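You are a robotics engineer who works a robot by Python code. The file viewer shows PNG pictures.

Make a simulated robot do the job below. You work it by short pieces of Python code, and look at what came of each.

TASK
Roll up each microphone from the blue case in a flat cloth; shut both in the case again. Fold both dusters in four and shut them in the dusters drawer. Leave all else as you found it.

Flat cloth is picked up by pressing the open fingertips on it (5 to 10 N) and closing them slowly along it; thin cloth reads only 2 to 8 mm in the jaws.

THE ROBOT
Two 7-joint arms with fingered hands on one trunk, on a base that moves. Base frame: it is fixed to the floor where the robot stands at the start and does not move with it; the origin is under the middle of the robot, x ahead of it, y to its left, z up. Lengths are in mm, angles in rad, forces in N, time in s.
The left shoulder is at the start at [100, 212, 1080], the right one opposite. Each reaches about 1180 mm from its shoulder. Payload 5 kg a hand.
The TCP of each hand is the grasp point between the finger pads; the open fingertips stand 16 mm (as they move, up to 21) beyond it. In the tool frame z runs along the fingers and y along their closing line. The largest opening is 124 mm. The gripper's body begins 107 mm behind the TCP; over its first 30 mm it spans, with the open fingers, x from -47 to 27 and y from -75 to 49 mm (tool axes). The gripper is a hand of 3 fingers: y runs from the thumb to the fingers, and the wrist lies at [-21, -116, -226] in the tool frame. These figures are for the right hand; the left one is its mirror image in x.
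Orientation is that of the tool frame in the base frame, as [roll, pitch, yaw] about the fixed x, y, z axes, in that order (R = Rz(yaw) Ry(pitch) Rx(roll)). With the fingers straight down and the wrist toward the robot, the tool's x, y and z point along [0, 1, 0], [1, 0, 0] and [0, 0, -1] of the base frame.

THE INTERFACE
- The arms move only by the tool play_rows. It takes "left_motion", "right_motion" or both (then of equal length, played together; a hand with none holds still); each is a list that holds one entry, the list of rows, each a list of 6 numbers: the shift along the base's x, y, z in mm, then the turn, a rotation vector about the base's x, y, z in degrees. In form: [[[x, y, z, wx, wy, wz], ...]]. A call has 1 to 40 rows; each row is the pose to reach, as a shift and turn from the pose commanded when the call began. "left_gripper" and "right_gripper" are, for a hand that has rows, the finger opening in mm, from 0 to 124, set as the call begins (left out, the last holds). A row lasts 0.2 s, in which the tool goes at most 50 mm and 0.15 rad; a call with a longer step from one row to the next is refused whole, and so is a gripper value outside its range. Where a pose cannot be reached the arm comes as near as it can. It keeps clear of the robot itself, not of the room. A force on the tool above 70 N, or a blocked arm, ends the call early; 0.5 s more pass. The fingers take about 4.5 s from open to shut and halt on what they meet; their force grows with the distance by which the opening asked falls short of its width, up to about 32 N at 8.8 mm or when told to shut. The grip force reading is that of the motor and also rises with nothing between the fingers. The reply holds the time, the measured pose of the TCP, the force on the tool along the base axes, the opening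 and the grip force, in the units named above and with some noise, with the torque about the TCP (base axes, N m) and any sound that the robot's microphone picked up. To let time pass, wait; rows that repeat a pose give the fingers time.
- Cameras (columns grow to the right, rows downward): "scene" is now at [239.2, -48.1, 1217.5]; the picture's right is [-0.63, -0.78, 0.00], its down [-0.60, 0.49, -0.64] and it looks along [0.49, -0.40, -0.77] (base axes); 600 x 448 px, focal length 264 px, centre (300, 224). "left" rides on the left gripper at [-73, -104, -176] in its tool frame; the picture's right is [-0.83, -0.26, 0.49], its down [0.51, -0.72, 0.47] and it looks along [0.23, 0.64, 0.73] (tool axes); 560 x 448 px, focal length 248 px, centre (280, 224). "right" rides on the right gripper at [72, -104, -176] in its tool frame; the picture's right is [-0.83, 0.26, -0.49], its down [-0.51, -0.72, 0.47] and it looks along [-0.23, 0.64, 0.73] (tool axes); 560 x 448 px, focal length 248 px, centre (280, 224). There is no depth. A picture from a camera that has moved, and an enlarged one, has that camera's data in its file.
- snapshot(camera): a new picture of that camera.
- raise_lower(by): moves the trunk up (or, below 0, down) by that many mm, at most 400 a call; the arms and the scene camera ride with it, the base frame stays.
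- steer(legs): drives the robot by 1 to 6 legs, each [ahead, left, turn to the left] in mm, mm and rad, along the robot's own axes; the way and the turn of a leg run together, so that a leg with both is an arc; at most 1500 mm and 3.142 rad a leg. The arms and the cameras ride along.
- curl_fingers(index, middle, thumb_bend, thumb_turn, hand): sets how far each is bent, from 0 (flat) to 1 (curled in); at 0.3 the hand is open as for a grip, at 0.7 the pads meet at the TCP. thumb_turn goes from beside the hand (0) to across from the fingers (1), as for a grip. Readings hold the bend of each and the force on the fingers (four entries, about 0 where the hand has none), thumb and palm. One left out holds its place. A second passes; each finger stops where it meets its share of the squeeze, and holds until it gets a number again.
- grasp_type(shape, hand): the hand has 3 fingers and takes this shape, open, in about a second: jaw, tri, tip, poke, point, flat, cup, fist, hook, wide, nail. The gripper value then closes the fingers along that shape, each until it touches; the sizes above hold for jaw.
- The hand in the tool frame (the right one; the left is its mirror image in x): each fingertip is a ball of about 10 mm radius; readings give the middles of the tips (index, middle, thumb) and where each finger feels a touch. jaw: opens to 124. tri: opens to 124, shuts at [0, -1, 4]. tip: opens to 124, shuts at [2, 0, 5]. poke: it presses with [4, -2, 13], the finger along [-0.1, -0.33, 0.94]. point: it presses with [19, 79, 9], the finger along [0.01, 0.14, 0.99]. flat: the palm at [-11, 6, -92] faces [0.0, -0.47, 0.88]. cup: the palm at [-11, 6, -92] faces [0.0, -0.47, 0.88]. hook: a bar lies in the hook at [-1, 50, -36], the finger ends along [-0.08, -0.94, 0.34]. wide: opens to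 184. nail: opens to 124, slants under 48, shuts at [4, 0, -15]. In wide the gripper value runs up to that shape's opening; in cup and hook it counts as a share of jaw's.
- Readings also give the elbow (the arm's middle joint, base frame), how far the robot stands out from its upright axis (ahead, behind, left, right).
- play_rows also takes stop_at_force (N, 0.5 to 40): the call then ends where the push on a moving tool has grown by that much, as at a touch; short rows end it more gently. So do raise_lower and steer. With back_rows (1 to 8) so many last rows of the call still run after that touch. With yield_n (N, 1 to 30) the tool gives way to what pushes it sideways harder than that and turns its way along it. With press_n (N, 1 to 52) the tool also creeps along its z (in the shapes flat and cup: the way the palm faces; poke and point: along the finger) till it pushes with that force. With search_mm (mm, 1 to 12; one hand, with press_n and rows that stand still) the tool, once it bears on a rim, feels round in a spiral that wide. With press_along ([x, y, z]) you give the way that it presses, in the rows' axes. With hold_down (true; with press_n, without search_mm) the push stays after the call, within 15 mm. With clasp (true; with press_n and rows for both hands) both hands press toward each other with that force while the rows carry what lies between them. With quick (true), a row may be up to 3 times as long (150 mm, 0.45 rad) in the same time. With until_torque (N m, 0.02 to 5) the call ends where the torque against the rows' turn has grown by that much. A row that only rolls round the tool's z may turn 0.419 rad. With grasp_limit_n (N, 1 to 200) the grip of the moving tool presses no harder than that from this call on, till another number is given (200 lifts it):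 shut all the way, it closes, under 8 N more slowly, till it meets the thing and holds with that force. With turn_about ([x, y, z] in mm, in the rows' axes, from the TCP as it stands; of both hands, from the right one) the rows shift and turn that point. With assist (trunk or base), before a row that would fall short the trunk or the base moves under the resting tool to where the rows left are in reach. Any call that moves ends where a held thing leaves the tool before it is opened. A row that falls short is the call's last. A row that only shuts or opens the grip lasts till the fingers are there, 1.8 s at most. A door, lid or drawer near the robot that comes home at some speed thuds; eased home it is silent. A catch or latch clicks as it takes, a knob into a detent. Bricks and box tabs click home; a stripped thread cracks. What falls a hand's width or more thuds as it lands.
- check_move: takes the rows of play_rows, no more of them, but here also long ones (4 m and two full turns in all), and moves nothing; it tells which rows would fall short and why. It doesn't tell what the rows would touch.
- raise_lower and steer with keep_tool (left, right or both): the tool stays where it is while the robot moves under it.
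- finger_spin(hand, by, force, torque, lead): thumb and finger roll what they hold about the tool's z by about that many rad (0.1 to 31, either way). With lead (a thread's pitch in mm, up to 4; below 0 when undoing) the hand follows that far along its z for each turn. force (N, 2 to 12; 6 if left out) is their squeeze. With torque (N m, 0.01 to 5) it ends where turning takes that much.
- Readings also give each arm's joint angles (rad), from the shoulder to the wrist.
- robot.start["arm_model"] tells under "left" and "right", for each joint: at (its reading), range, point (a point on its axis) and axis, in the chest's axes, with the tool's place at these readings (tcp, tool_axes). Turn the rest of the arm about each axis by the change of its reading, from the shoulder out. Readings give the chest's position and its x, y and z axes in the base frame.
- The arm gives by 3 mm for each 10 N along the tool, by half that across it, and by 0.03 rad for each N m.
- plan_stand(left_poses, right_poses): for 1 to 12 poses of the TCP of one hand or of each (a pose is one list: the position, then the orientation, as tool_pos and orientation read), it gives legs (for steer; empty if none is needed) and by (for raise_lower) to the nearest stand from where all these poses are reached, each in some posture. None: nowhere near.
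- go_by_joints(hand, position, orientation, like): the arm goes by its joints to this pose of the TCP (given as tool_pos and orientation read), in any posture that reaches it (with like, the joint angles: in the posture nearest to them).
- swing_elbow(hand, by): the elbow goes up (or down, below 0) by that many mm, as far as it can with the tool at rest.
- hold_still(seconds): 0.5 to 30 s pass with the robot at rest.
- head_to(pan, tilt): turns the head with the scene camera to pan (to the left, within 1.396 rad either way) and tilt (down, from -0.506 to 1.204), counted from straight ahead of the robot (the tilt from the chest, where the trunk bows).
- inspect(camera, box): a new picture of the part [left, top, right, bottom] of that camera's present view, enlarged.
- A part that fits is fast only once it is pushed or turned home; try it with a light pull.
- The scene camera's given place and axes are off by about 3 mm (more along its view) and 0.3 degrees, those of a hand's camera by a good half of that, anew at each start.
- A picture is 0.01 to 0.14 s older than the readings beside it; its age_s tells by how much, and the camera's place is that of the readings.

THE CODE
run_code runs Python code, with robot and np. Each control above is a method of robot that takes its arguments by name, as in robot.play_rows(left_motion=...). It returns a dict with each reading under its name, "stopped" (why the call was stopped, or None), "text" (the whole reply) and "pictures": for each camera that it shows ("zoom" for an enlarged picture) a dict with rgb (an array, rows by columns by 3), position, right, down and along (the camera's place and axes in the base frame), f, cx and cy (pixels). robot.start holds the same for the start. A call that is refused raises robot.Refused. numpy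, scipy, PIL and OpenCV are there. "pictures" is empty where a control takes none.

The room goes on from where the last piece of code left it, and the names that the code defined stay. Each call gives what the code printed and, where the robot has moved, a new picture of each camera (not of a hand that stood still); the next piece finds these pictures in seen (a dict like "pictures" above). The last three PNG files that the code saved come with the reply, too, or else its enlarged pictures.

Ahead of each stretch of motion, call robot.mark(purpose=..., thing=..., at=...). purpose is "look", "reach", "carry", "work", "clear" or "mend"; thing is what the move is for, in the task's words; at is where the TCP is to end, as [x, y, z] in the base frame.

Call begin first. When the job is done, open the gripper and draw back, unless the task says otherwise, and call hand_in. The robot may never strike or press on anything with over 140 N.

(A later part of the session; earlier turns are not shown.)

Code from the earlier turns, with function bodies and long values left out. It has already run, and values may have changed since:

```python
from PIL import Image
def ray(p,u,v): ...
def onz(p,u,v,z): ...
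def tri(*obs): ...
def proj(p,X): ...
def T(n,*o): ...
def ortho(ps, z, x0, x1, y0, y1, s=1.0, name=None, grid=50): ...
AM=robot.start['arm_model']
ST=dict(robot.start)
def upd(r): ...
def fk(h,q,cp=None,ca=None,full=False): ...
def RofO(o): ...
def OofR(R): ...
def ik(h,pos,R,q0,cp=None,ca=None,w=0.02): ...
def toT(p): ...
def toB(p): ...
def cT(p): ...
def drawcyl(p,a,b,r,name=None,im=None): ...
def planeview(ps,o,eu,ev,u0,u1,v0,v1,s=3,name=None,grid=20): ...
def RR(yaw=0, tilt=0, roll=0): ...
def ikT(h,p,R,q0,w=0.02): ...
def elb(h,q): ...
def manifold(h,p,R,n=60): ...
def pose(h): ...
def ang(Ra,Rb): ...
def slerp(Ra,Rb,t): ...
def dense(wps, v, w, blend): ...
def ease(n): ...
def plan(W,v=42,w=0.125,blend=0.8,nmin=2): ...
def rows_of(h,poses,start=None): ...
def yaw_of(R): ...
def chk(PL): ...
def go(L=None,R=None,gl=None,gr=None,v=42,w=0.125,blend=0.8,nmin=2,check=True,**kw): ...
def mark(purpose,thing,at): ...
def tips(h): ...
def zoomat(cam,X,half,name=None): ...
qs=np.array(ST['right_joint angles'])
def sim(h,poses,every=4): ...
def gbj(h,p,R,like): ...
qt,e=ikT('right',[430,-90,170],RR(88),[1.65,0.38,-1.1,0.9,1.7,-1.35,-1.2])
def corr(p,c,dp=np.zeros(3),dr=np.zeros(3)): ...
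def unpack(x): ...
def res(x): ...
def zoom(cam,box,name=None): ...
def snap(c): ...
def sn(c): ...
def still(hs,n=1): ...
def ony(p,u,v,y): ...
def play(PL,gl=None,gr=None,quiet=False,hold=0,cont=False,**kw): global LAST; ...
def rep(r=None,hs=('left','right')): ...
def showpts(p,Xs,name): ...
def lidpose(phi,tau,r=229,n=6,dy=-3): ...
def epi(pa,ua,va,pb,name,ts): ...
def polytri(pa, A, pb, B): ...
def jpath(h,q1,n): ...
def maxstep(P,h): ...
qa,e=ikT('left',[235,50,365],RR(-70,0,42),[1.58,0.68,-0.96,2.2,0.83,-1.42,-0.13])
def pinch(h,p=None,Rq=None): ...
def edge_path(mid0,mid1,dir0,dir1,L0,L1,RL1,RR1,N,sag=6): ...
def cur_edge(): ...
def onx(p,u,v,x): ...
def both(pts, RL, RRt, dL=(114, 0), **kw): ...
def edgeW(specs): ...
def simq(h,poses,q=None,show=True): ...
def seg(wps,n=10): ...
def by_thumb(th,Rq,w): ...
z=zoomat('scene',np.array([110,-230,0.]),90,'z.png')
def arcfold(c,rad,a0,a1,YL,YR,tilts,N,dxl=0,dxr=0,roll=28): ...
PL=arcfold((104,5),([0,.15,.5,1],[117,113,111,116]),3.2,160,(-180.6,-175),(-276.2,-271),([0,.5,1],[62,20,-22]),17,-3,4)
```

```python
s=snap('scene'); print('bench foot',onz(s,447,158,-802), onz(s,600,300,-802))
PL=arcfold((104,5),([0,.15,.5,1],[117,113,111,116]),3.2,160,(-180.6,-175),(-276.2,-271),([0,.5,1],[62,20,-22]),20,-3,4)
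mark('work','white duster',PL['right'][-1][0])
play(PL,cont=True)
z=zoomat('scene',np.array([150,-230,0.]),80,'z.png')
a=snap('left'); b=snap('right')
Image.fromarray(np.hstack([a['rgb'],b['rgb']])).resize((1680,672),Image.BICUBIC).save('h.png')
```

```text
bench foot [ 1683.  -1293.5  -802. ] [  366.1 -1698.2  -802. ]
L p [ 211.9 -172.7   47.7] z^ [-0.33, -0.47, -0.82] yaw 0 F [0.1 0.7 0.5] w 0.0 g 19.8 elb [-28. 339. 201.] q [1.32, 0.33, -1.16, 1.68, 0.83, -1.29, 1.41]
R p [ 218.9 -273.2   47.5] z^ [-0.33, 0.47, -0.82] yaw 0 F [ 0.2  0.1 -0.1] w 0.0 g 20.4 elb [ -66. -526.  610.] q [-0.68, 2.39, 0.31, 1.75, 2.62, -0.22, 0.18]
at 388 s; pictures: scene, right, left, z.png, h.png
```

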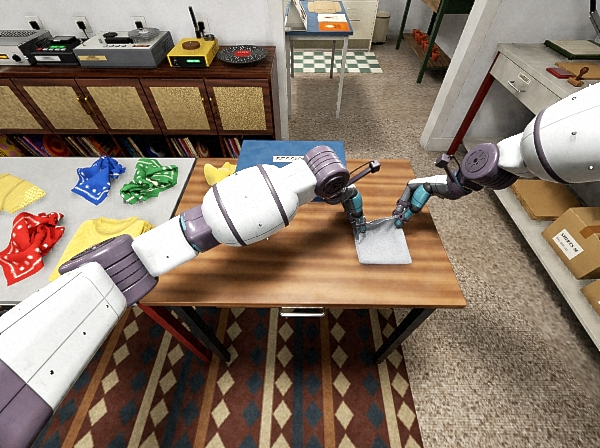

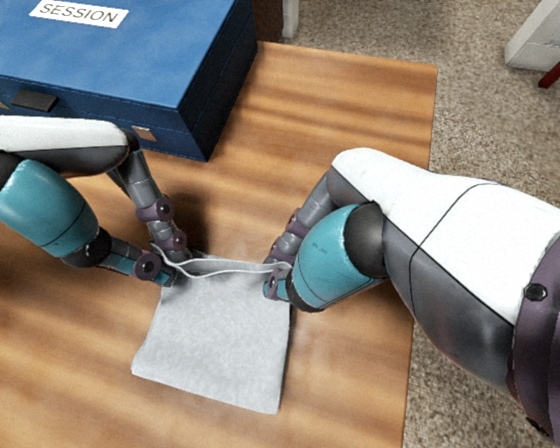

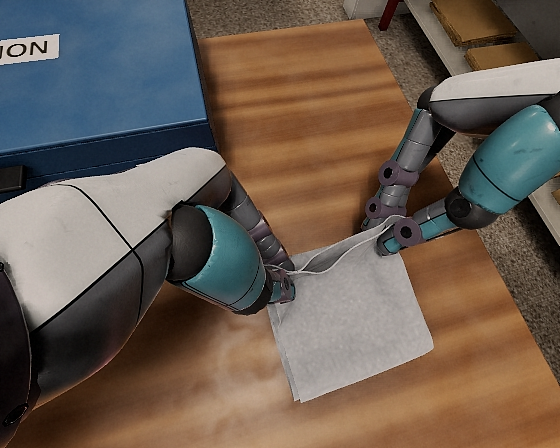

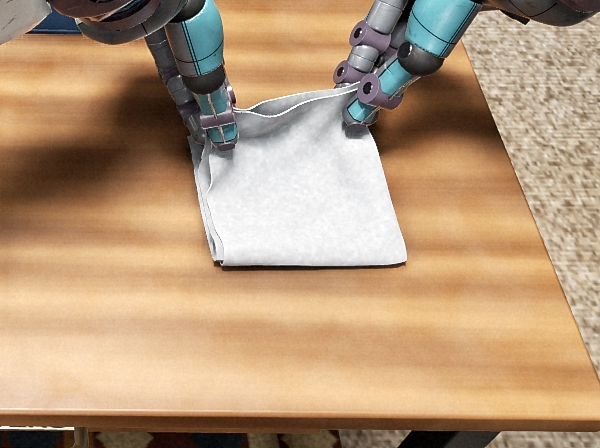

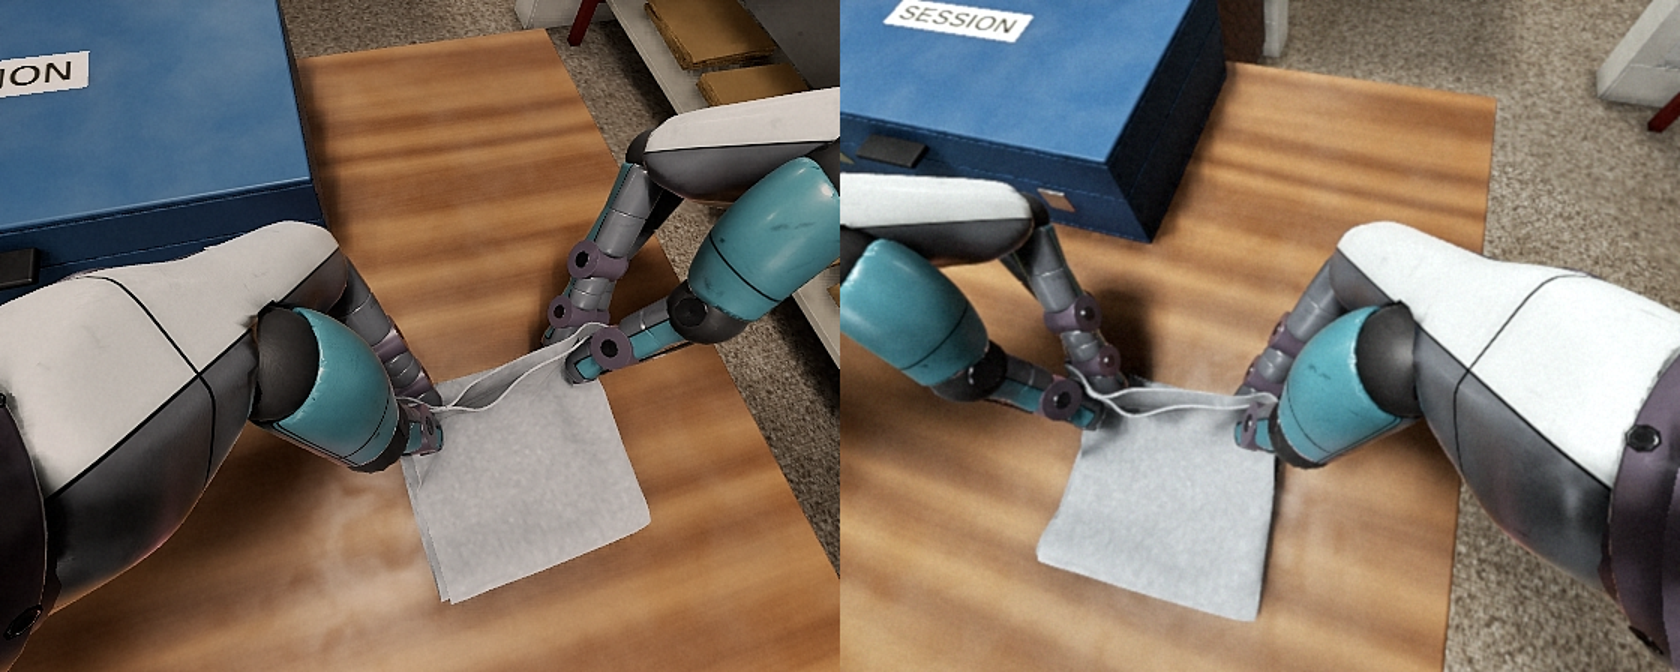

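```python
za=zoomat('left',np.array([170,-225,5.]),120); zb=zoomat('right',np.array([170,-225,5.]),120)
o=[ortho(p,7,60,300,-340,-110,2.5,None,grid=20) for p in (z,za,zb)]
Image.fromarray(np.hstack(o)).save('o0.png')
ims=[]
for p in (z,za,zb):
    ortho(p,7,60,300,-340,-110,2.5,'t.png',grid=20); ims.append(np.array(Image.open('t.png').convert('RGB')))
import os; os.remove('t.png'); os.remove('o0.png')
Image.fromarray(np.hstack(ims)).save('o.png')
```

```text
at 388 s; pictures: o.png
```

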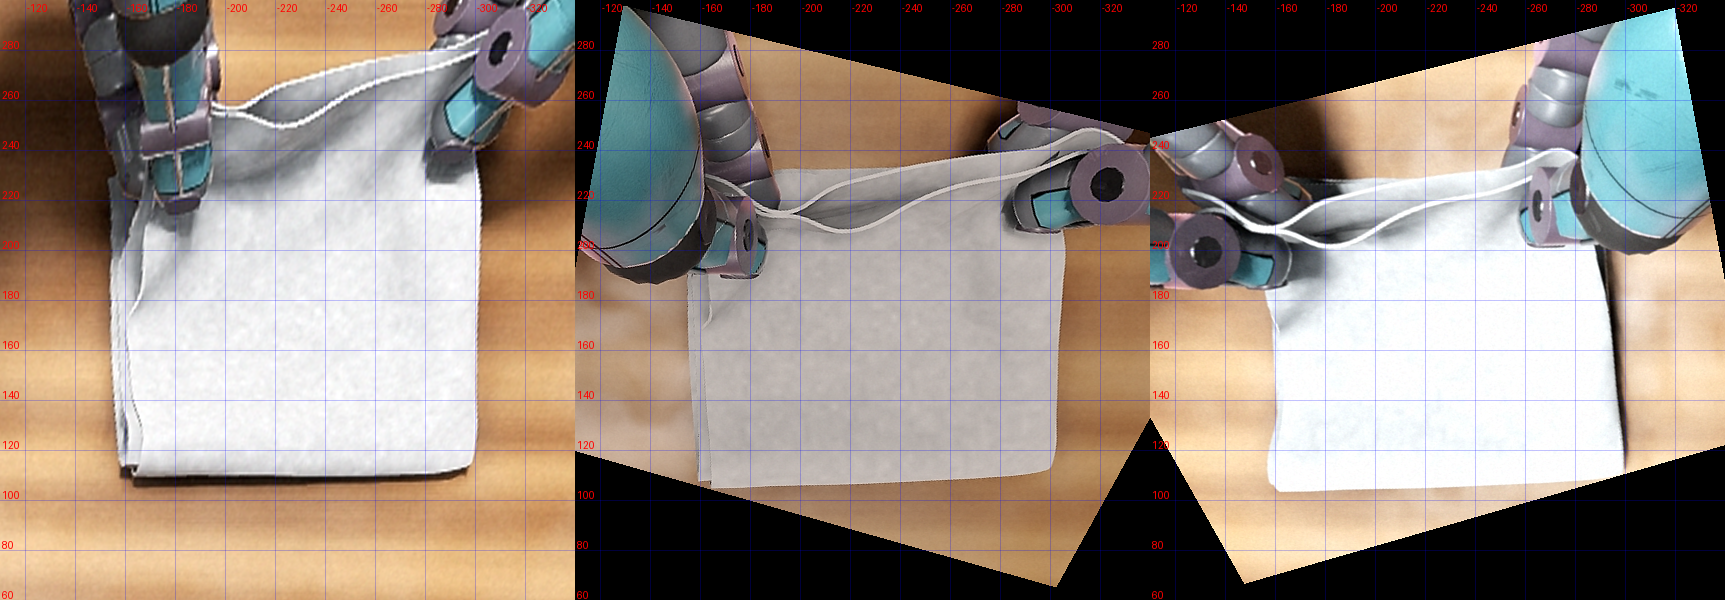

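```python
RL1=RR(0,-18,-28); RR1=RR(0,-18,28)
mark('work','white duster',[223,-272,28])
go(L=[([216,-172,31.5],RL1)],R=[([223,-272,28],RR1)],v=12,nmin=3)
mark('clear','white duster',[262,-272,70])
PL={'left':[([216+dx,-172,31.5+dz],RL1) for dx,dz in[(2,.5),(5,1),(8,1.5),(11,2),(16,2),(24,2),(33,3),(41,10),(45,26),(46,42)]],
    'right':[([223+dx,-272,28+dz],RR1) for dx,dz in[(2,.5),(5,1),(8,1.5),(11,2),(16,2),(24,2),(33,3),(41,10),(45,26),(46,42)]]}
PL={h:[(np.array(p,float),R_) for p,R_ in PL[h]] for h in PL}
play(PL,26,26,cont=True)
z=zoomat('scene',np.array([170,-230,0.]),70,'z.png')
a=zoomat('left',np.array([190,-225,5.]),120); b=zoomat('right',np.array([190,-225,5.]),120)
Image.fromarray(np.hstack([a['rgb'],b['rgb']])).save('h.png')
```

```text
L p [ 215.8 -172.    31.4] z^ [-0.28, -0.47, -0.84] yaw -0 F [-0.1  0.6  0.4] w 0.0 g 20.0 elb [-37. 343. 192.] q [1.29, 0.34, -1.18, 1.69, 0.75, -1.24, 1.41]
R p [ 222.8 -272.2   28.5] z^ [-0.27, 0.47, -0.84] yaw -0 F [ 0.1 -0.1 -0.3] w 0.0 g 20.3 elb [ -68. -536.  590.] q [-0.73, 2.35, 0.35, 1.76, 2.42, -0.14, 0.32]
L p [ 262.4 -172.    73.2] z^ [-0.27, -0.47, -0.84] yaw -0 F [-0.2  0.3  0.3] w 25.6 g 0.1 elb [-11. 329. 221.] q [1.37, 0.3, -1.15, 1.6, 0.83, -1.25, 1.34]
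R p [ 268.5 -272.    69.5] z^ [-0.28, 0.47, -0.84] yaw 0 F [-0.3  0.3 -0.8] w 25.4 g 0.0 elb [ -73. -542.  586.] q [-0.74, 2.33, 0.48, 1.66, 2.32, -0.3, 0.4]
at 392 s; pictures: scene, right, left, z.png, h.png
```

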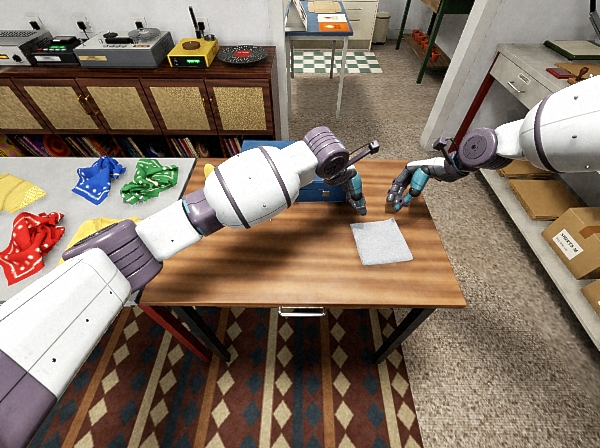

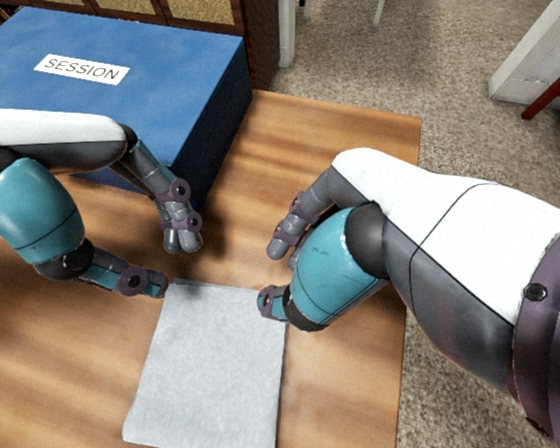

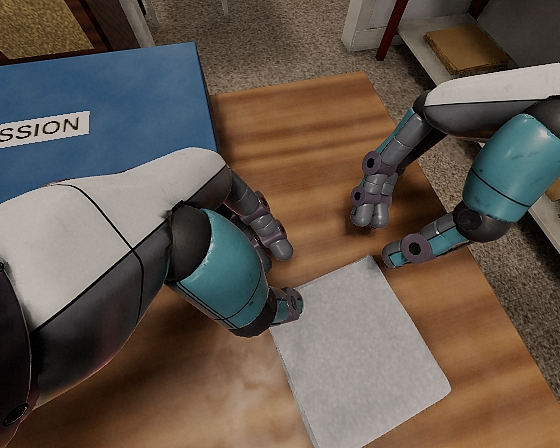

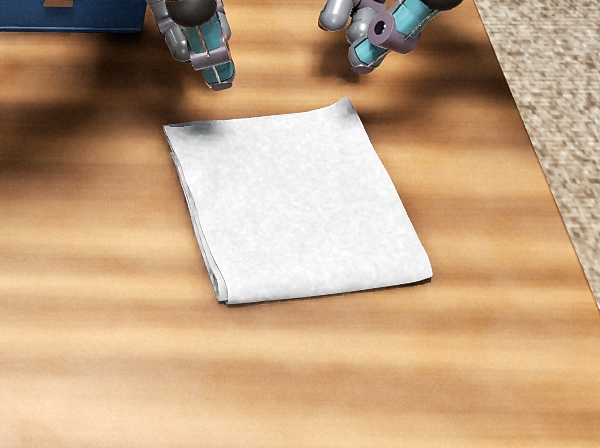

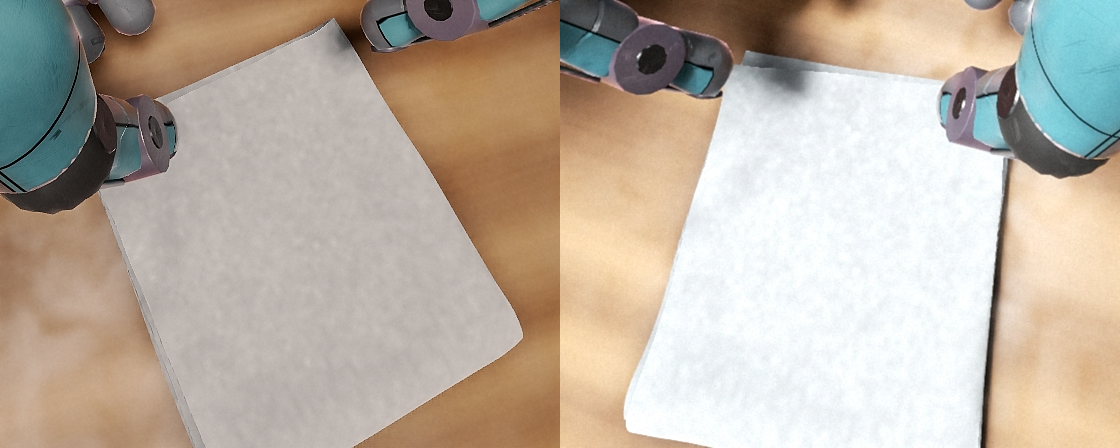

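```python
W=[([255,-130,135],RR(0,-10,-24)),([275,100,175],RR(0,0,-10)),([335,285,165],RR(0,5,0))]
PL=plan({'left':W})
sim('left',PL['left'],3)
print(robot.check_move(left_motion=[rows_of('left',PL['left'])])['text'])
```

```text
0 [ 261.4 -166.6   81.2] [1.38, 0.31, -1.15, 1.63, 0.82, -1.26, 1.35] [-11. 335. 225.] 0.0
3 [258.5 -89.5 142. ] [1.44, 0.46, -1.14, 1.83, 0.76, -1.35, 1.34] [-16. 401. 259.] 0.0
6 [268.5  24.7 161.9] [1.46, 0.65, -1.13, 1.92, 0.77, -1.36, 1.23] [-47. 480. 290.] 0.0
9 [287.2 137.6 173. ] [1.47, 0.82, -1.11, 1.95, 0.77, -1.3, 1.09] [-89. 544. 320.] 0.0
12 [323.1 248.2 167. ] [1.48, 0.94, -1.11, 1.87, 0.77, -1.2, 0.93] [-125.  584.  340.] 0.0
14 [335. 285. 165.] [1.48, 0.97, -1.12, 1.84, 0.77, -1.16, 0.88] [-136.  593.  346.] 0.0
every row is in reach
left fingertips at the last pose, as now bent (base frame): [[917.0, -136.0, 964.0], [920.0, -112.0, 964.0], [871.0, -123.0, 961.0]]
at 392 s; pictures: scene
```

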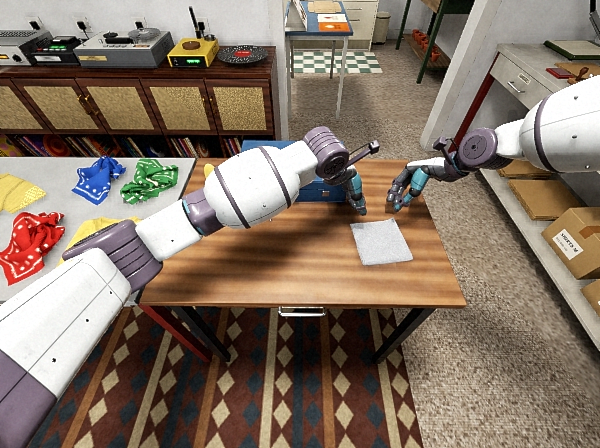

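```python
mark('reach','yellow duster',[325,290,150])
W=[([255,-130,135],RR(0,-10,-24)),([270,100,170],RR(0,0,-10)),([325,290,150],RR(0,0,0))]
go(L=W,gl=42)
ys=zoomat('scene',np.array([450,275,15.]),35,'z.png')
yl=zoomat('left',np.array([450,275,15.]),75,'h.png')
```

```text
L p [325.2 290.4 150.6] z^ [0.0, -0.01, -1.0] yaw -0 F [0.1 0.4 0.2] w 40.1 g 0.0 elb [-135.  592.  346.] q [1.47, 0.96, -1.12, 1.8, 0.85, -1.19, 0.83]
at 395 s; pictures: scene, left, z.png, h.png
```

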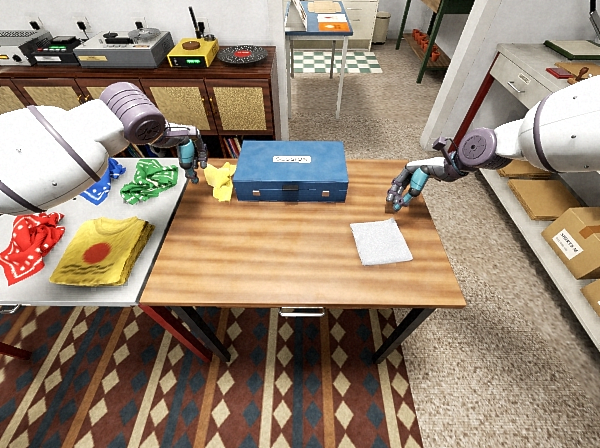

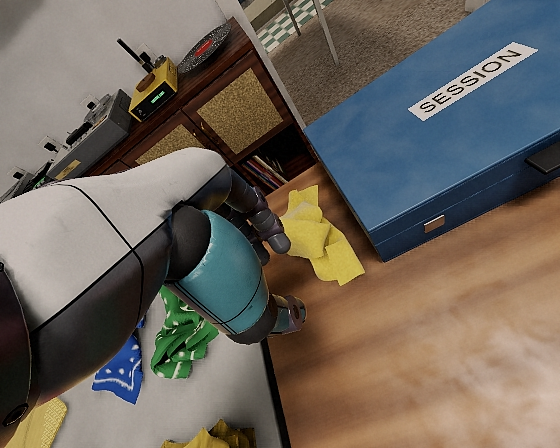

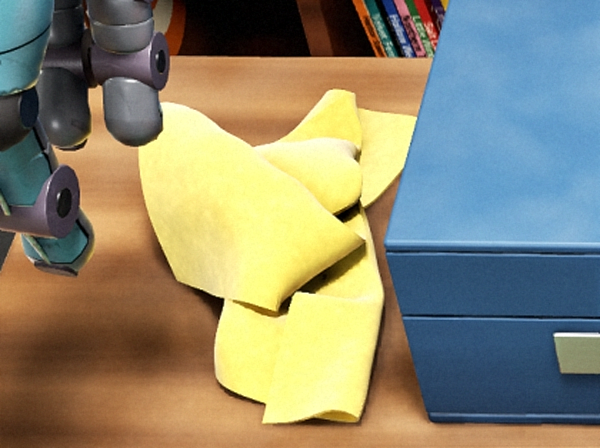

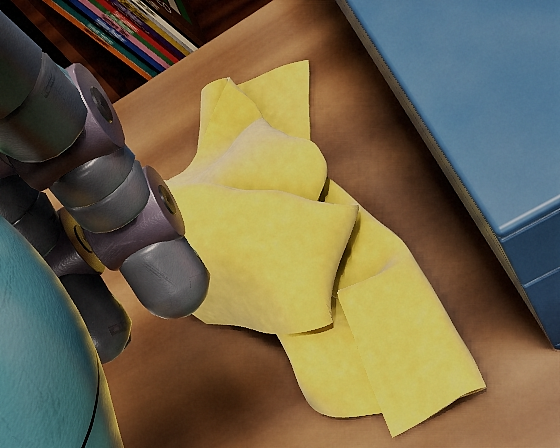

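```python
for nm,(u1,v1,u2,v2) in dict(A=(262,422,393,437),B=(293,293,338,292),C=(360,420,486,388),D=(366,241,358,206),E=(277,311,332,324)).items():
    print(nm,tri((ys,u1,v1),(yl,u2,v2)))
ys2=zoomat('scene',np.array([385,270,15.]),20,'z.png')
yl2=zoomat('left',np.array([380,275,15.]),42,'h.png')
print(ys['position'],yl['position'])
```

```text
A (array([351.2, 272.5,   2.6]), array([1., 1.]))
B (array([401.3, 264.8,  24.2]), array([1.5, 1.5]))
C (array([351.7, 235. ,   3.4]), array([0.7, 0.7]))
D (array([431.1, 242.1,  24.5]), array([0.6, 0.6]))
E (array([393.1, 271.3,  21.3]), array([0.2, 0.2]))
[-262.8    3.3  626.8] [220.3 222.4 326.1]
at 395 s; pictures: z.png, h.png
```

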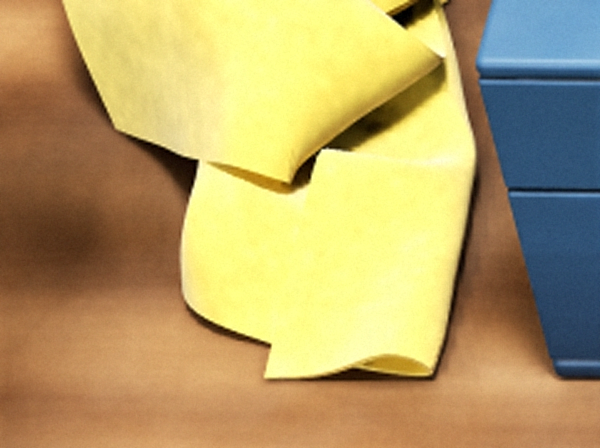

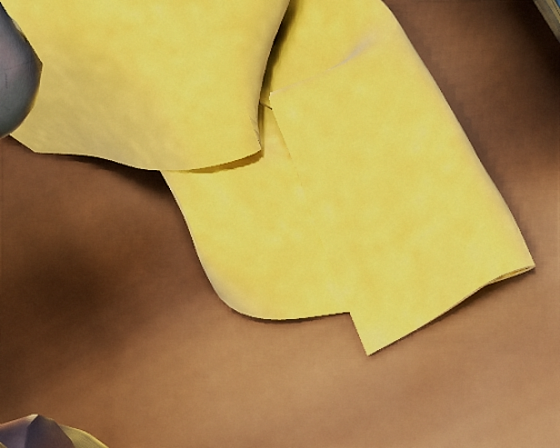

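```python
print('case corner',tri((ys,386,247),(yl,492,232)))
Rp=RR(-20,6,0)
mark('reach','yellow duster',[359,270,20])
go(L=[([352,274,75],RR(-16,5,0)),([359,270,30],Rp)],gl=44,v=36)
play(still(['left'],5),press_n=7)
print(np.round(tips('left'),1))
zoomat('left',np.array([365,270,10.]),70,'h.png'); zoomat('scene',np.array([385,270,15.]),25,'z.png');
```

```text
case corner (array([356.5, 209.3,  87. ]), array([1., 1.]))
L p [359.3 269.2  29.7] z^ [0.1, -0.03, -0.99] yaw -20 F [-0.1  0.6  0.3] w 42.9 g 0.0 elb [-135.  572.  300.] q [1.36, 0.91, -1.18, 1.61, 0.89, -0.76, 0.44]
L p [359.5 268.7  22.1] z^ [0.1, -0.03, -0.99] yaw -20 F [-0.9  1.5  7.4] w 43.6 g 0.1 elb [-134.  570.  296.] q [1.35, 0.9, -1.18, 1.6, 0.88, -0.75, 0.44]
[[385.2 249.4  21.3]
 [394.7 273.   20. ]
 [329.8 279.1  15.5]]
at 398 s; pictures: scene, left, h.png, z.png
```

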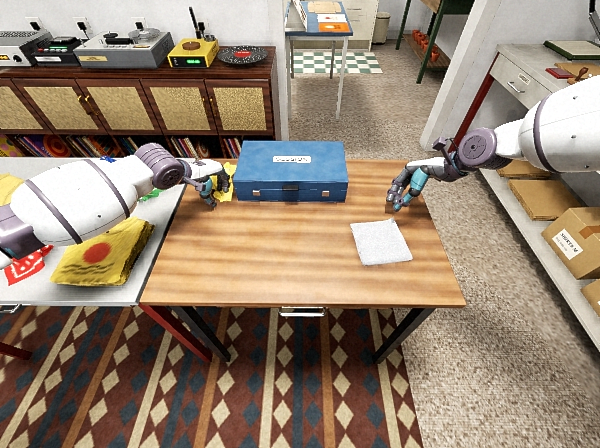

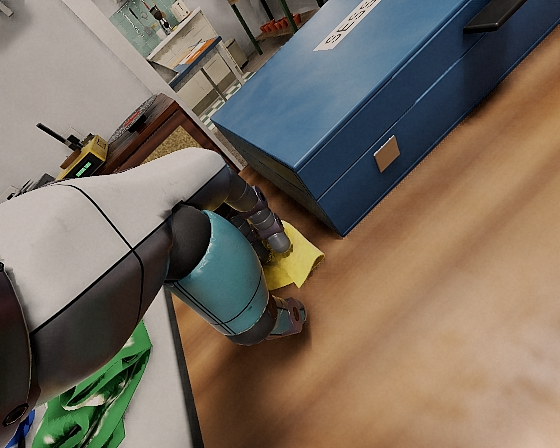

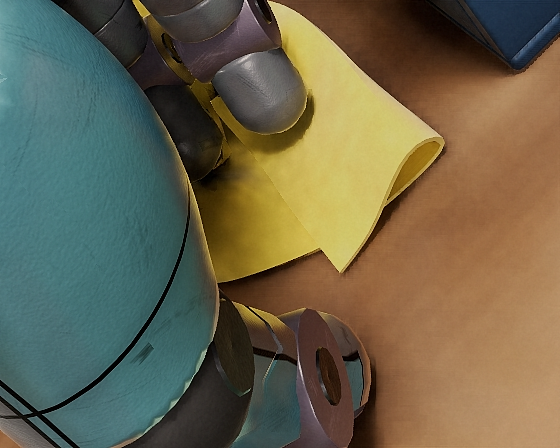

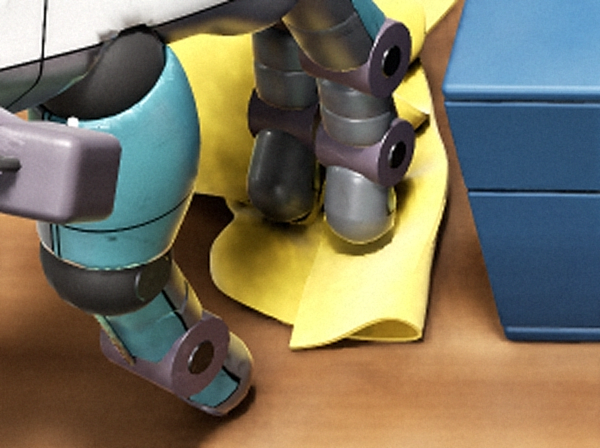

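```python
play(still(['left'],11),gl=0,press_n=7,grasp_limit_n=20)
zoomat('left',np.array([360,268,15.]),70,'h.png'); zoomat('scene',np.array([375,270,15.]),25,'z.png');
```

```text
L p [360.6 267.7  19.8] z^ [0.11, -0.03, -0.99] yaw -20 F [-0.6  0.3  7.3] w 0.0 g 20.0 elb [-133.  569.  295.] q [1.35, 0.9, -1.18, 1.6, 0.88, -0.75, 0.44]
at 403 s; pictures: scene, left, h.png, z.png
```

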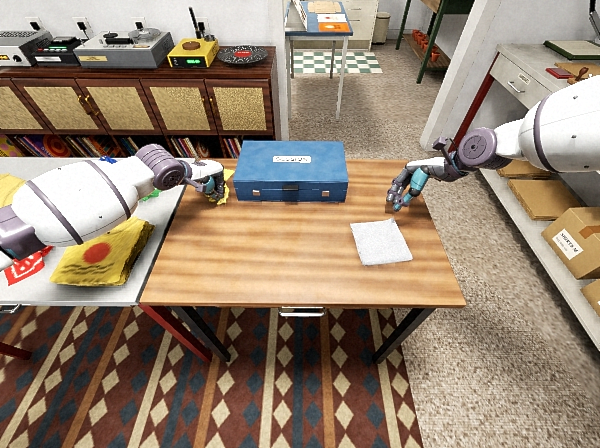

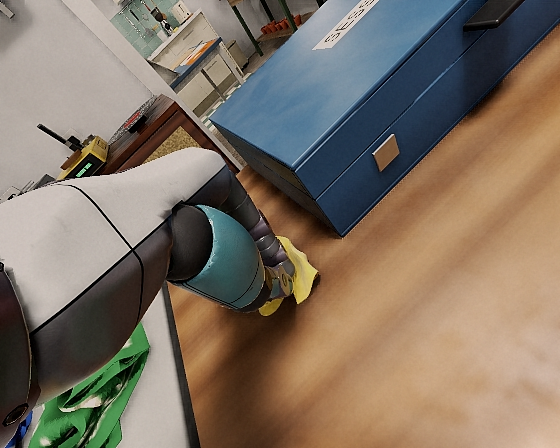

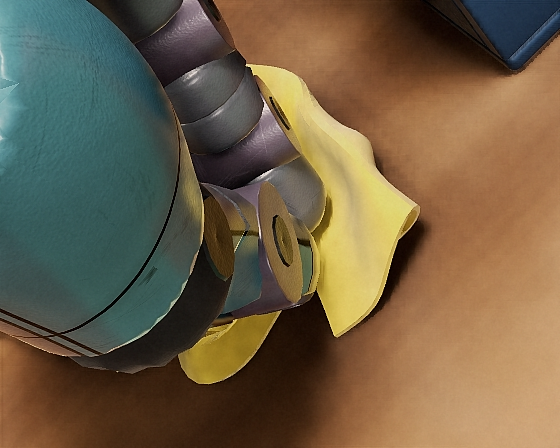

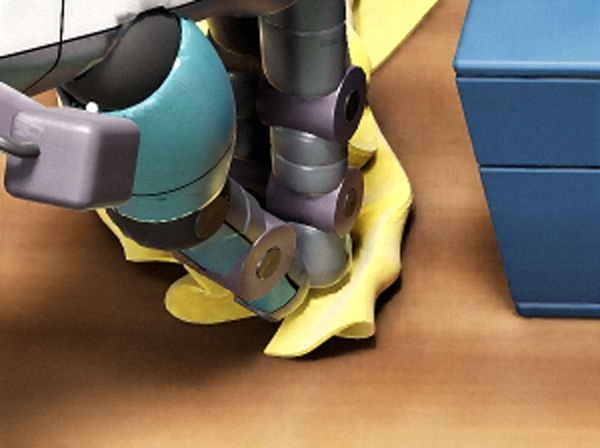

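```python
p0,R0_=pose('left')
for Rq,nm in[(RR(-20,20,-60),'a'),(RR(-27,0,-70),'b'),(RR(-20,50,-30),'c'),(RR(-40,60,0),'d')]:
    for P in ([150,60,560],[200,100,560]):
        print(nm,end=' '); simq('left',seg([(p0,R0_),([345,275,200],RR(-20,10,-10)),([280,220,420],slerp(RR(-20,10,-10),Rq,.6)),(P,Rq)]))
p1,R1_=pose('right')
for Rq in (RR(27,0,125),RR(0,0,120),RR(45,0,120)):
    simq('right',seg([(p1,R1_),([200,-150,200],slerp(R1_,Rq,.5)),([150,0,215],Rq),([150,60,250],Rq)],15))
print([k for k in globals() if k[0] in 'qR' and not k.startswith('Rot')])
```

```text
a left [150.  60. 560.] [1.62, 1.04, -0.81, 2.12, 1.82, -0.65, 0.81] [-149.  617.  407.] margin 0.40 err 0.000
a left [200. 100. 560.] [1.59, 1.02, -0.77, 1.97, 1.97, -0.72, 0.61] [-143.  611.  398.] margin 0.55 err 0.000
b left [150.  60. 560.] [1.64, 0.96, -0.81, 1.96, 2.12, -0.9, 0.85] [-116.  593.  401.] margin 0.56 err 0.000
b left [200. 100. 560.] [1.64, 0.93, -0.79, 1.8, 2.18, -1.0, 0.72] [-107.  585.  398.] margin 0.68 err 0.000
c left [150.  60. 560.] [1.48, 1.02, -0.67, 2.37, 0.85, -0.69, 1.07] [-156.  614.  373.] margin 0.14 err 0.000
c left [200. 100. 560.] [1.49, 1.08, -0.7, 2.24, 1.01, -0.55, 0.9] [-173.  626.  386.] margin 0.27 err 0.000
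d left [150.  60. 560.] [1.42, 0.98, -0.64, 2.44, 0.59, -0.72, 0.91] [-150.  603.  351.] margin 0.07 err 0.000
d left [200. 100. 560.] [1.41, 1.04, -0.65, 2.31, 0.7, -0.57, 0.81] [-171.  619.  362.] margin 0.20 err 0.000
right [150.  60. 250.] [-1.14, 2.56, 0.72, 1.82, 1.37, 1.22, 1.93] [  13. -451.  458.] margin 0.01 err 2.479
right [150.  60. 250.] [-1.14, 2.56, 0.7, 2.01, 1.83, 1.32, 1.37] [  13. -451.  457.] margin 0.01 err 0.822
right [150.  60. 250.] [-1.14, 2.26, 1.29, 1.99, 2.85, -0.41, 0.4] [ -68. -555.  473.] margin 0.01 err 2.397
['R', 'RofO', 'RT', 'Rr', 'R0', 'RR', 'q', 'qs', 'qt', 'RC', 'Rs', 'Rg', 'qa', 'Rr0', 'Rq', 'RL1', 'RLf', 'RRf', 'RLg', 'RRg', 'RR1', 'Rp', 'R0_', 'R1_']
at 403 s; pictures: none, as the robot has not moved
```

```python
print('qs',np.round(qs,2) if np.ndim(qs)<2 else '', 'qt',np.round(qt,2),'qa',np.round(qa,2))
for Rq in (RR(27,0,125),RR(10,0,115)):
    M=manifold('right',np.array([160,50,240.]),Rq,80)
    for e,q_,m in M[::3]:
        if m>0.08: print(e.round(),np.round(q_,2).tolist(),round(m,2))
    print()
print(np.round(ST['right_joint angles'],2))
```

```text
qs [ 0.6  2.5 -0.9  2.3  0.2  0.1  1.8] qt [ 1.7  0.4 -1.1  1.   1.7 -1.4 -1.1] qa [ 1.6  0.7 -1.   2.2  0.8 -1.4 -0.2]
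[-297. -208.    8.] [0.55, 0.01, -0.11, 1.7, -1.14, 1.1, -2.66] 0.34
[-296. -211.    9.] [0.55, 0.02, -0.12, 1.7, 2.01, -1.09, 0.47] 0.42
[-300. -170.    9.] [0.55, -0.08, -0.03, 1.7, 1.91, -1.19, 0.52] 0.33
[-291. -243.   11.] [0.57, 0.09, -0.19, 1.7, 2.09, -1.02, 0.43] 0.49
[-299. -106.   19.] [0.55, -0.22, 0.11, 1.7, -1.37, 1.34, -2.58] 0.18
[-272. -320.   28.] [0.62, 0.26, -0.37, 1.7, 2.33, -0.87, 0.29] 0.53
[-237. -396.   67.] [0.72, 0.45, -0.61, 1.7, 2.69, -0.73, 0.04] 0.17
[-185. -461.  130.] [0.91, 0.62, -0.93, 1.7, 0.05, 0.68, 2.79] 0.21
[-112. -499.  227.] [1.25, 0.73, -1.42, 1.7, 0.63, 0.79, 2.36] 0.65
[ -87. -501.  261.] [1.38, 0.74, -1.59, 1.7, 0.78, 0.85, 2.25] 0.75
[ -80. -500.  271.] [1.41, 0.73, -1.65, 1.7, 0.82, 0.87, 2.22] 0.78
[ -72. -499.  283.] [1.46, 0.73, -1.71, 1.7, -2.27, -0.9, -0.95] 0.59
[ -41. -489.  327.] [1.62, 0.7, -1.93, 1.7, 1.03, 1.01, 2.1] 0.63

[-344. -194.    1.] [0.45, -0.02, -0.07, 1.89, 1.71, -0.91, 0.48] 0.38
[-345. -179.    1.] [0.45, -0.06, -0.05, 1.89, 1.68, -0.95, 0.48] 0.34
[-345. -174.    2.] [0.45, -0.07, -0.04, 1.89, -1.47, 0.96, -2.66] 0.33
[-329. -287.    9.] [0.49, 0.18, -0.25, 1.89, 1.91, -0.69, 0.4] 0.59
[-342.  -78.   19.] [0.46, -0.28, 0.14, 1.89, 1.52, -1.19, 0.49] 0.12
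[-308. -354.   29.] [0.54, 0.34, -0.39, 1.89, 2.13, -0.54, 0.27] 0.62
[-212. -495.  142.] [0.86, 0.71, -0.93, 1.89, -2.77, -0.35, -0.87] 0.09
[-171. -521.  194.] [1.05, 0.78, -1.19, 1.89, 0.82, 0.45, 1.91] 0.62
[-136. -532.  241.] [1.23, 0.82, -1.42, 1.89, 1.06, 0.57, 1.74] 0.62
[-130. -533.  249.] [1.27, 0.82, -1.47, 1.89, 1.1, 0.59, 1.71] 0.62
[-124. -533.  256.] [1.3, 0.82, -1.5, 1.89, -2.02, -0.61, -1.44] 0.62
[ -98. -532.  292.] [1.44, 0.82, -1.69, 1.89, -1.9, -0.7, -1.51] 0.62
[ -20. -492.  404.] [1.85, 0.7, -2.23, 1.89, -1.62, -1.04, -1.59] 0.34

[-0.7  2.3  0.5  1.7  2.3 -0.3  0.4]
at 403 s; pictures: none, as the robot has not moved
```

```python
Rq=RR(-27,0,-65)
mark('carry','yellow duster',[170,80,590])
go(L=[([365,275,90],RR(-20,6,-4)),([355,275,230],RR(-20,8,-14)),([280,210,440],slerp(RR(-20,8,-14),Rq,.55)),([170,80,590],Rq)],v=38,cont=True)
upd(robot.hold_still(seconds=1.5))
ys=zoomat('scene',np.array([170,80,420.]),130,'z.png')
```

```text
L p [169.7  81.1 585.3] z^ [-0.41, -0.81, -0.42] yaw -27 F [0.2 0.4 0.5] w 0.0 g 3.4 elb [-101.  585.  418.] q [1.71, 0.93, -0.79, 1.87, 2.1, -1.02, 0.83]
at 409 s; pictures: scene, left, z.png
```

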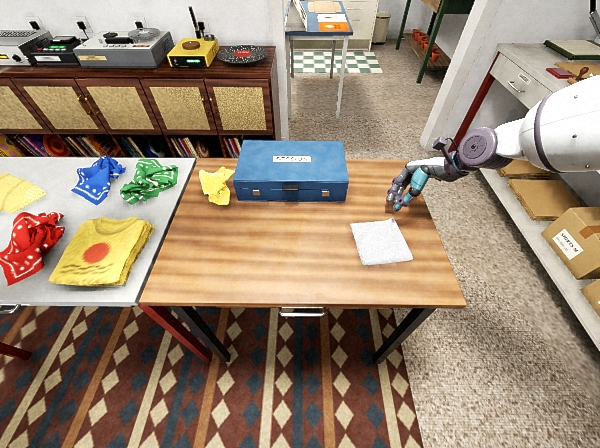

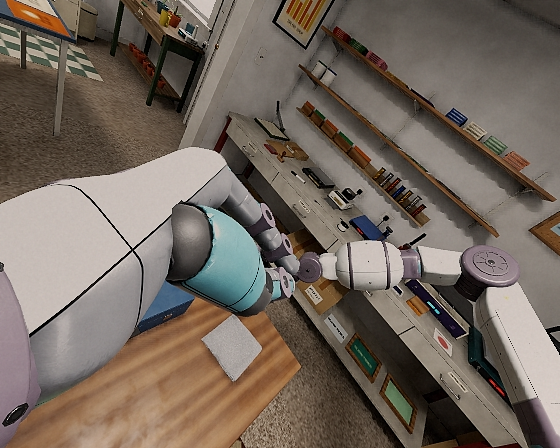

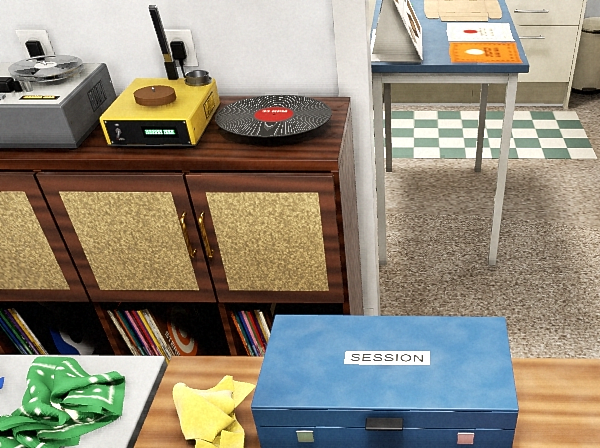

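```python
ys=zoomat('scene',np.array([440,285,15.]),32,'z.png')
ortho(ys,12,300,600,180,400,2.5,'o.png',grid=20);
```

```text
at 409 s; pictures: z.png, o.png
```

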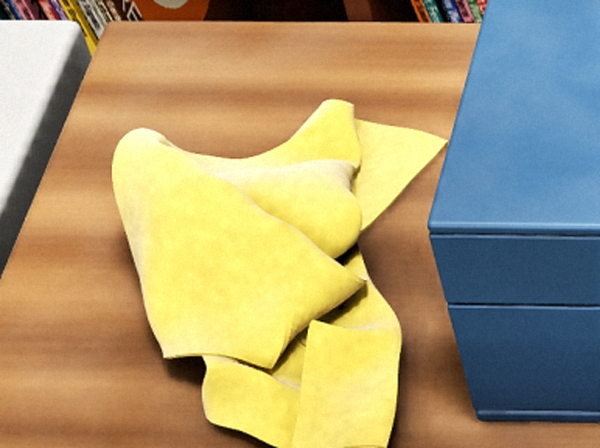

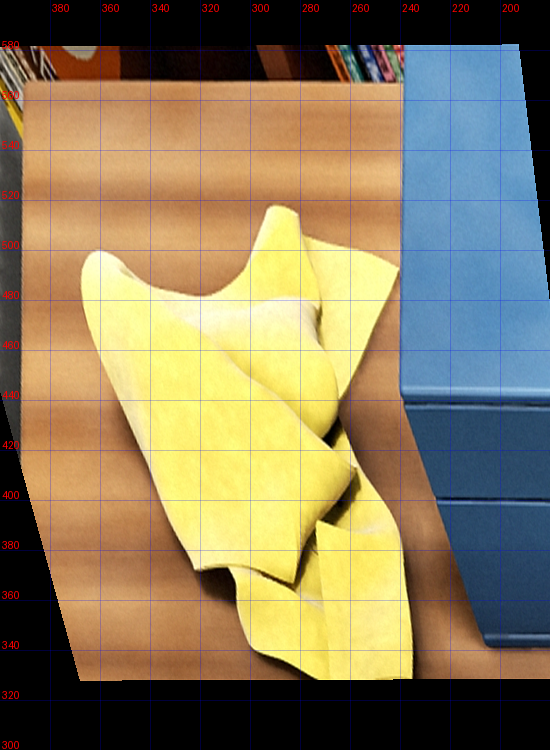

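```python
mark('mend','yellow duster',[335,280,110])
go(L=[([250,200,380],RR(-16,0,-35)),([335,280,110],RR(-5,0,0))],gl=40)
ys=zoomat('scene',np.array([380,275,15.]),25,'z.png')
yl=zoomat('left',np.array([375,270,15.]),70,'h.png')
```

```text
L p [335.3 280.9 109.5] z^ [-0.0, 0.0, -1.0] yaw -5 F [-0.2  0.5  0.1] w 38.7 g 0.0 elb [-125.  587.  351.] q [1.52, 0.95, -1.25, 1.74, 0.87, -1.06, 0.77]
at 413 s; pictures: scene, left, z.png, h.png
```

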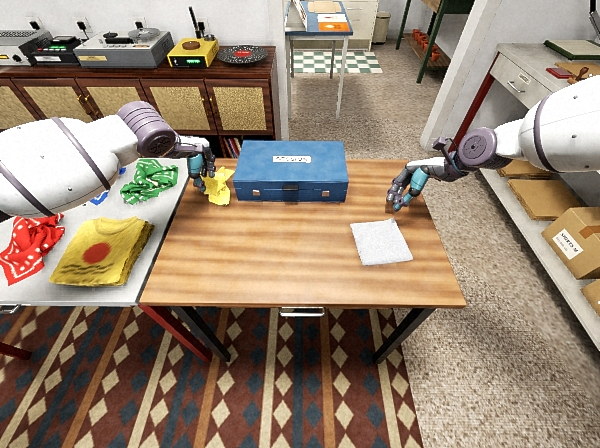

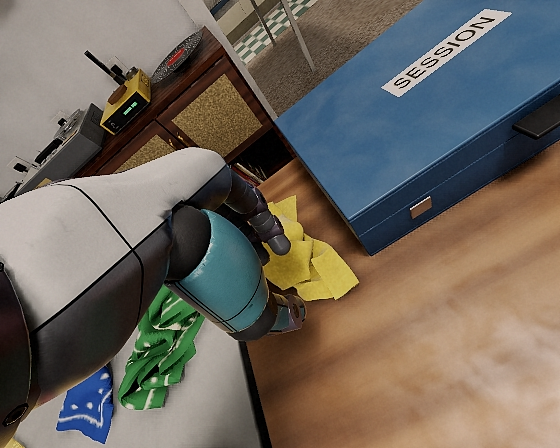

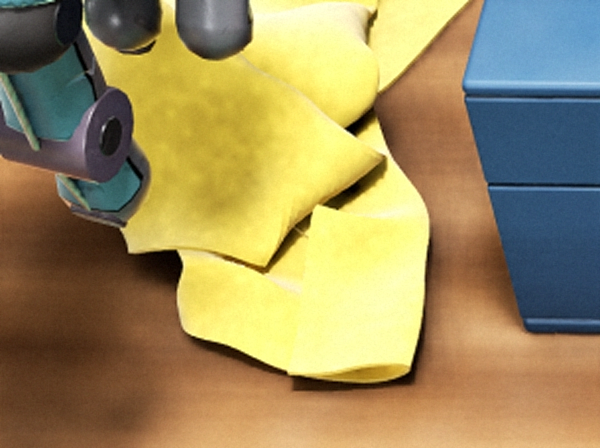

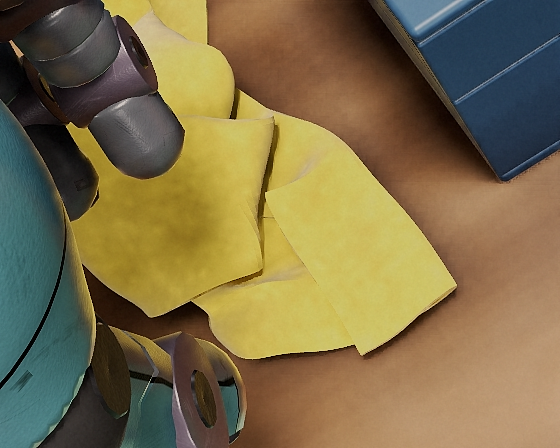

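```python
for nm,(u1,v1,u2,v2) in dict(A=(287,375,361,355),B=(316,205,265,193),C=(410,368,456,286),D=(385,156,273,117),E=(265,266,261,271),F=(130,253,151,317),G=(180,251,191,301)).items():
    print(nm,tri((ys,u1,v1),(yl,u2,v2)))
```

```text
A (array([330.4, 269.6,   6.4]), array([0.9, 0.9]))
B (array([383.2, 268.8,  20.5]), array([0.8, 0.8]))
C (array([332.7, 236.2,   7. ]), array([0.7, 0.7]))
D (array([407.3, 254.7,  17.1]), array([0.5, 0.5]))
E (array([366.3, 282.3,  12.6]), array([0.1, 0.1]))
F (array([375.9, 323.1,   8.2]), array([0.5, 0.5]))
G (array([369. , 305.8,  15.7]), array([0.2, 0.2]))
at 413 s; pictures: none, as the robot has not moved
```

```python
Rp=RR(-3,5,0)
mark('reach','yellow duster',[362,255,22])
go(L=[([360,258,60],Rp),([362,255,29],Rp)],gl=33,v=30)
play(still(['left'],4),press_n=8)
print(np.round(tips('left'),1))
zoomat('left',np.array([360,255,10.]),70,'h0.png')
play(still(['left'],9),gl=0,press_n=8,grasp_limit_n=22)
zoomat('left',np.array([360,255,10.]),70,'h.png')
mark('carry','yellow duster',[362,262,75])
go(L=[([362,262,75],Rp)],v=20,cont=True)
zoomat('scene',np.array([385,270,45.]),32,'z.png');
```

```text
L p [361.6 254.9  29.3] z^ [0.09, 0.0, -1.0] yaw -3 F [-0.3  0.5  0.6] w 34.8 g 0.0 elb [-113.  558.  305.] q [1.42, 0.86, -1.28, 1.66, 0.63, -0.95, 0.93]
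L p [362.4 254.7  21.6] z^ [0.09, 0.0, -1.0] yaw -3 F [-1.5  0.7  8.7] w 32.7 g 0.1 elb [-112.  555.  301.] q [1.41, 0.86, -1.28, 1.65, 0.62, -0.94, 0.93]
[[388.1 245.6  18.2]
 [389.4 268.9  19.1]
 [335.9 256.1  14.4]]
L p [363.  253.7  20.1] z^ [0.09, 0.0, -1.0] yaw -3 F [-0.4 -0.9  6.9] w 0.0 g 22.1 elb [-112.  555.  300.] q [1.41, 0.86, -1.27, 1.65, 0.61, -0.94, 0.93]
L p [361.4 262.9  71.1] z^ [0.09, -0.01, -1.0] yaw -3 F [-0.2  0.6  0.2] w 0.0 g 21.7 elb [-116.  568.  321.] q [1.45, 0.89, -1.24, 1.7, 0.7, -0.99, 0.88]
at 421 s; pictures: scene, left, h0.png, h.png, z.png
```

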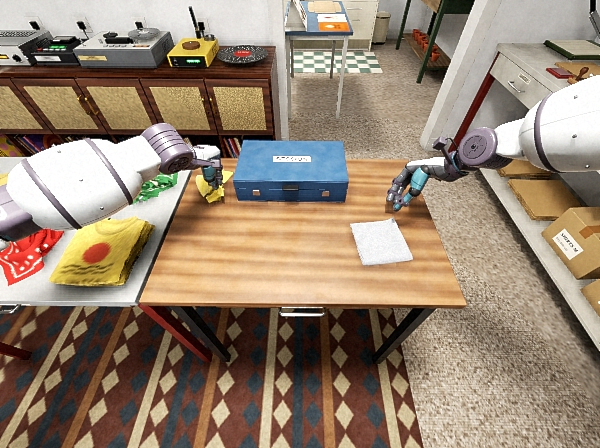

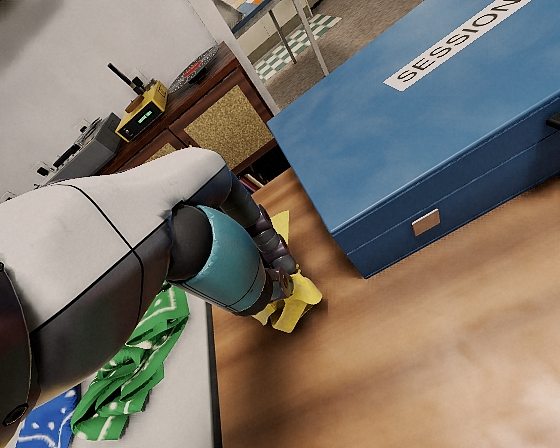

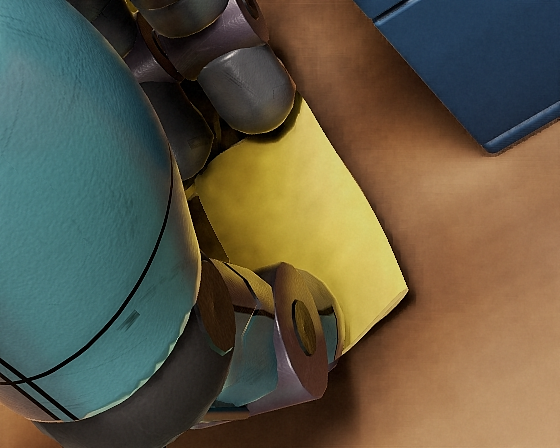

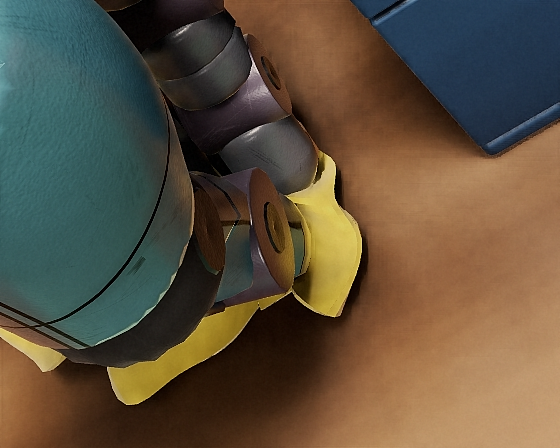

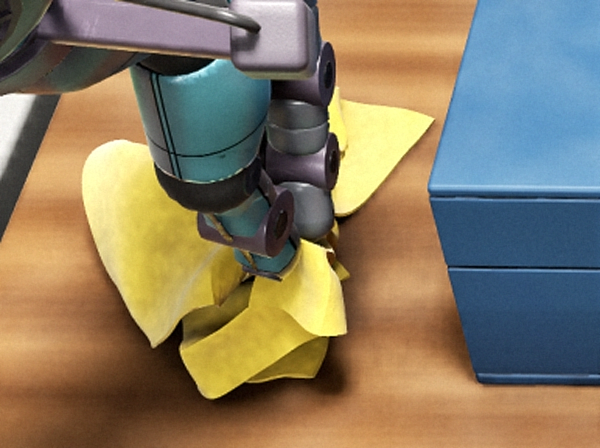

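```python
Rq=RR(-27,0,-60)
mark('carry','yellow duster',[170,80,570])
go(L=[([355,272,230],RR(-10,8,-10)),([280,210,430],slerp(RR(-10,8,-10),Rq,.55)),([170,80,570],Rq)],v=34,cont=True)
upd(robot.hold_still(seconds=1.5))
ys=zoomat('scene',np.array([170,80,380.]),130,'z.png')
```

```text
L p [170.6  79.7 569.2] z^ [-0.39, -0.77, -0.5] yaw -27 F [0.1 0.4 0.4] w 0.0 g 21.9 elb [-101.  587.  432.] q [1.75, 0.94, -0.85, 1.88, 2.05, -1.05, 0.82]
at 427 s; pictures: scene, left, z.png
```

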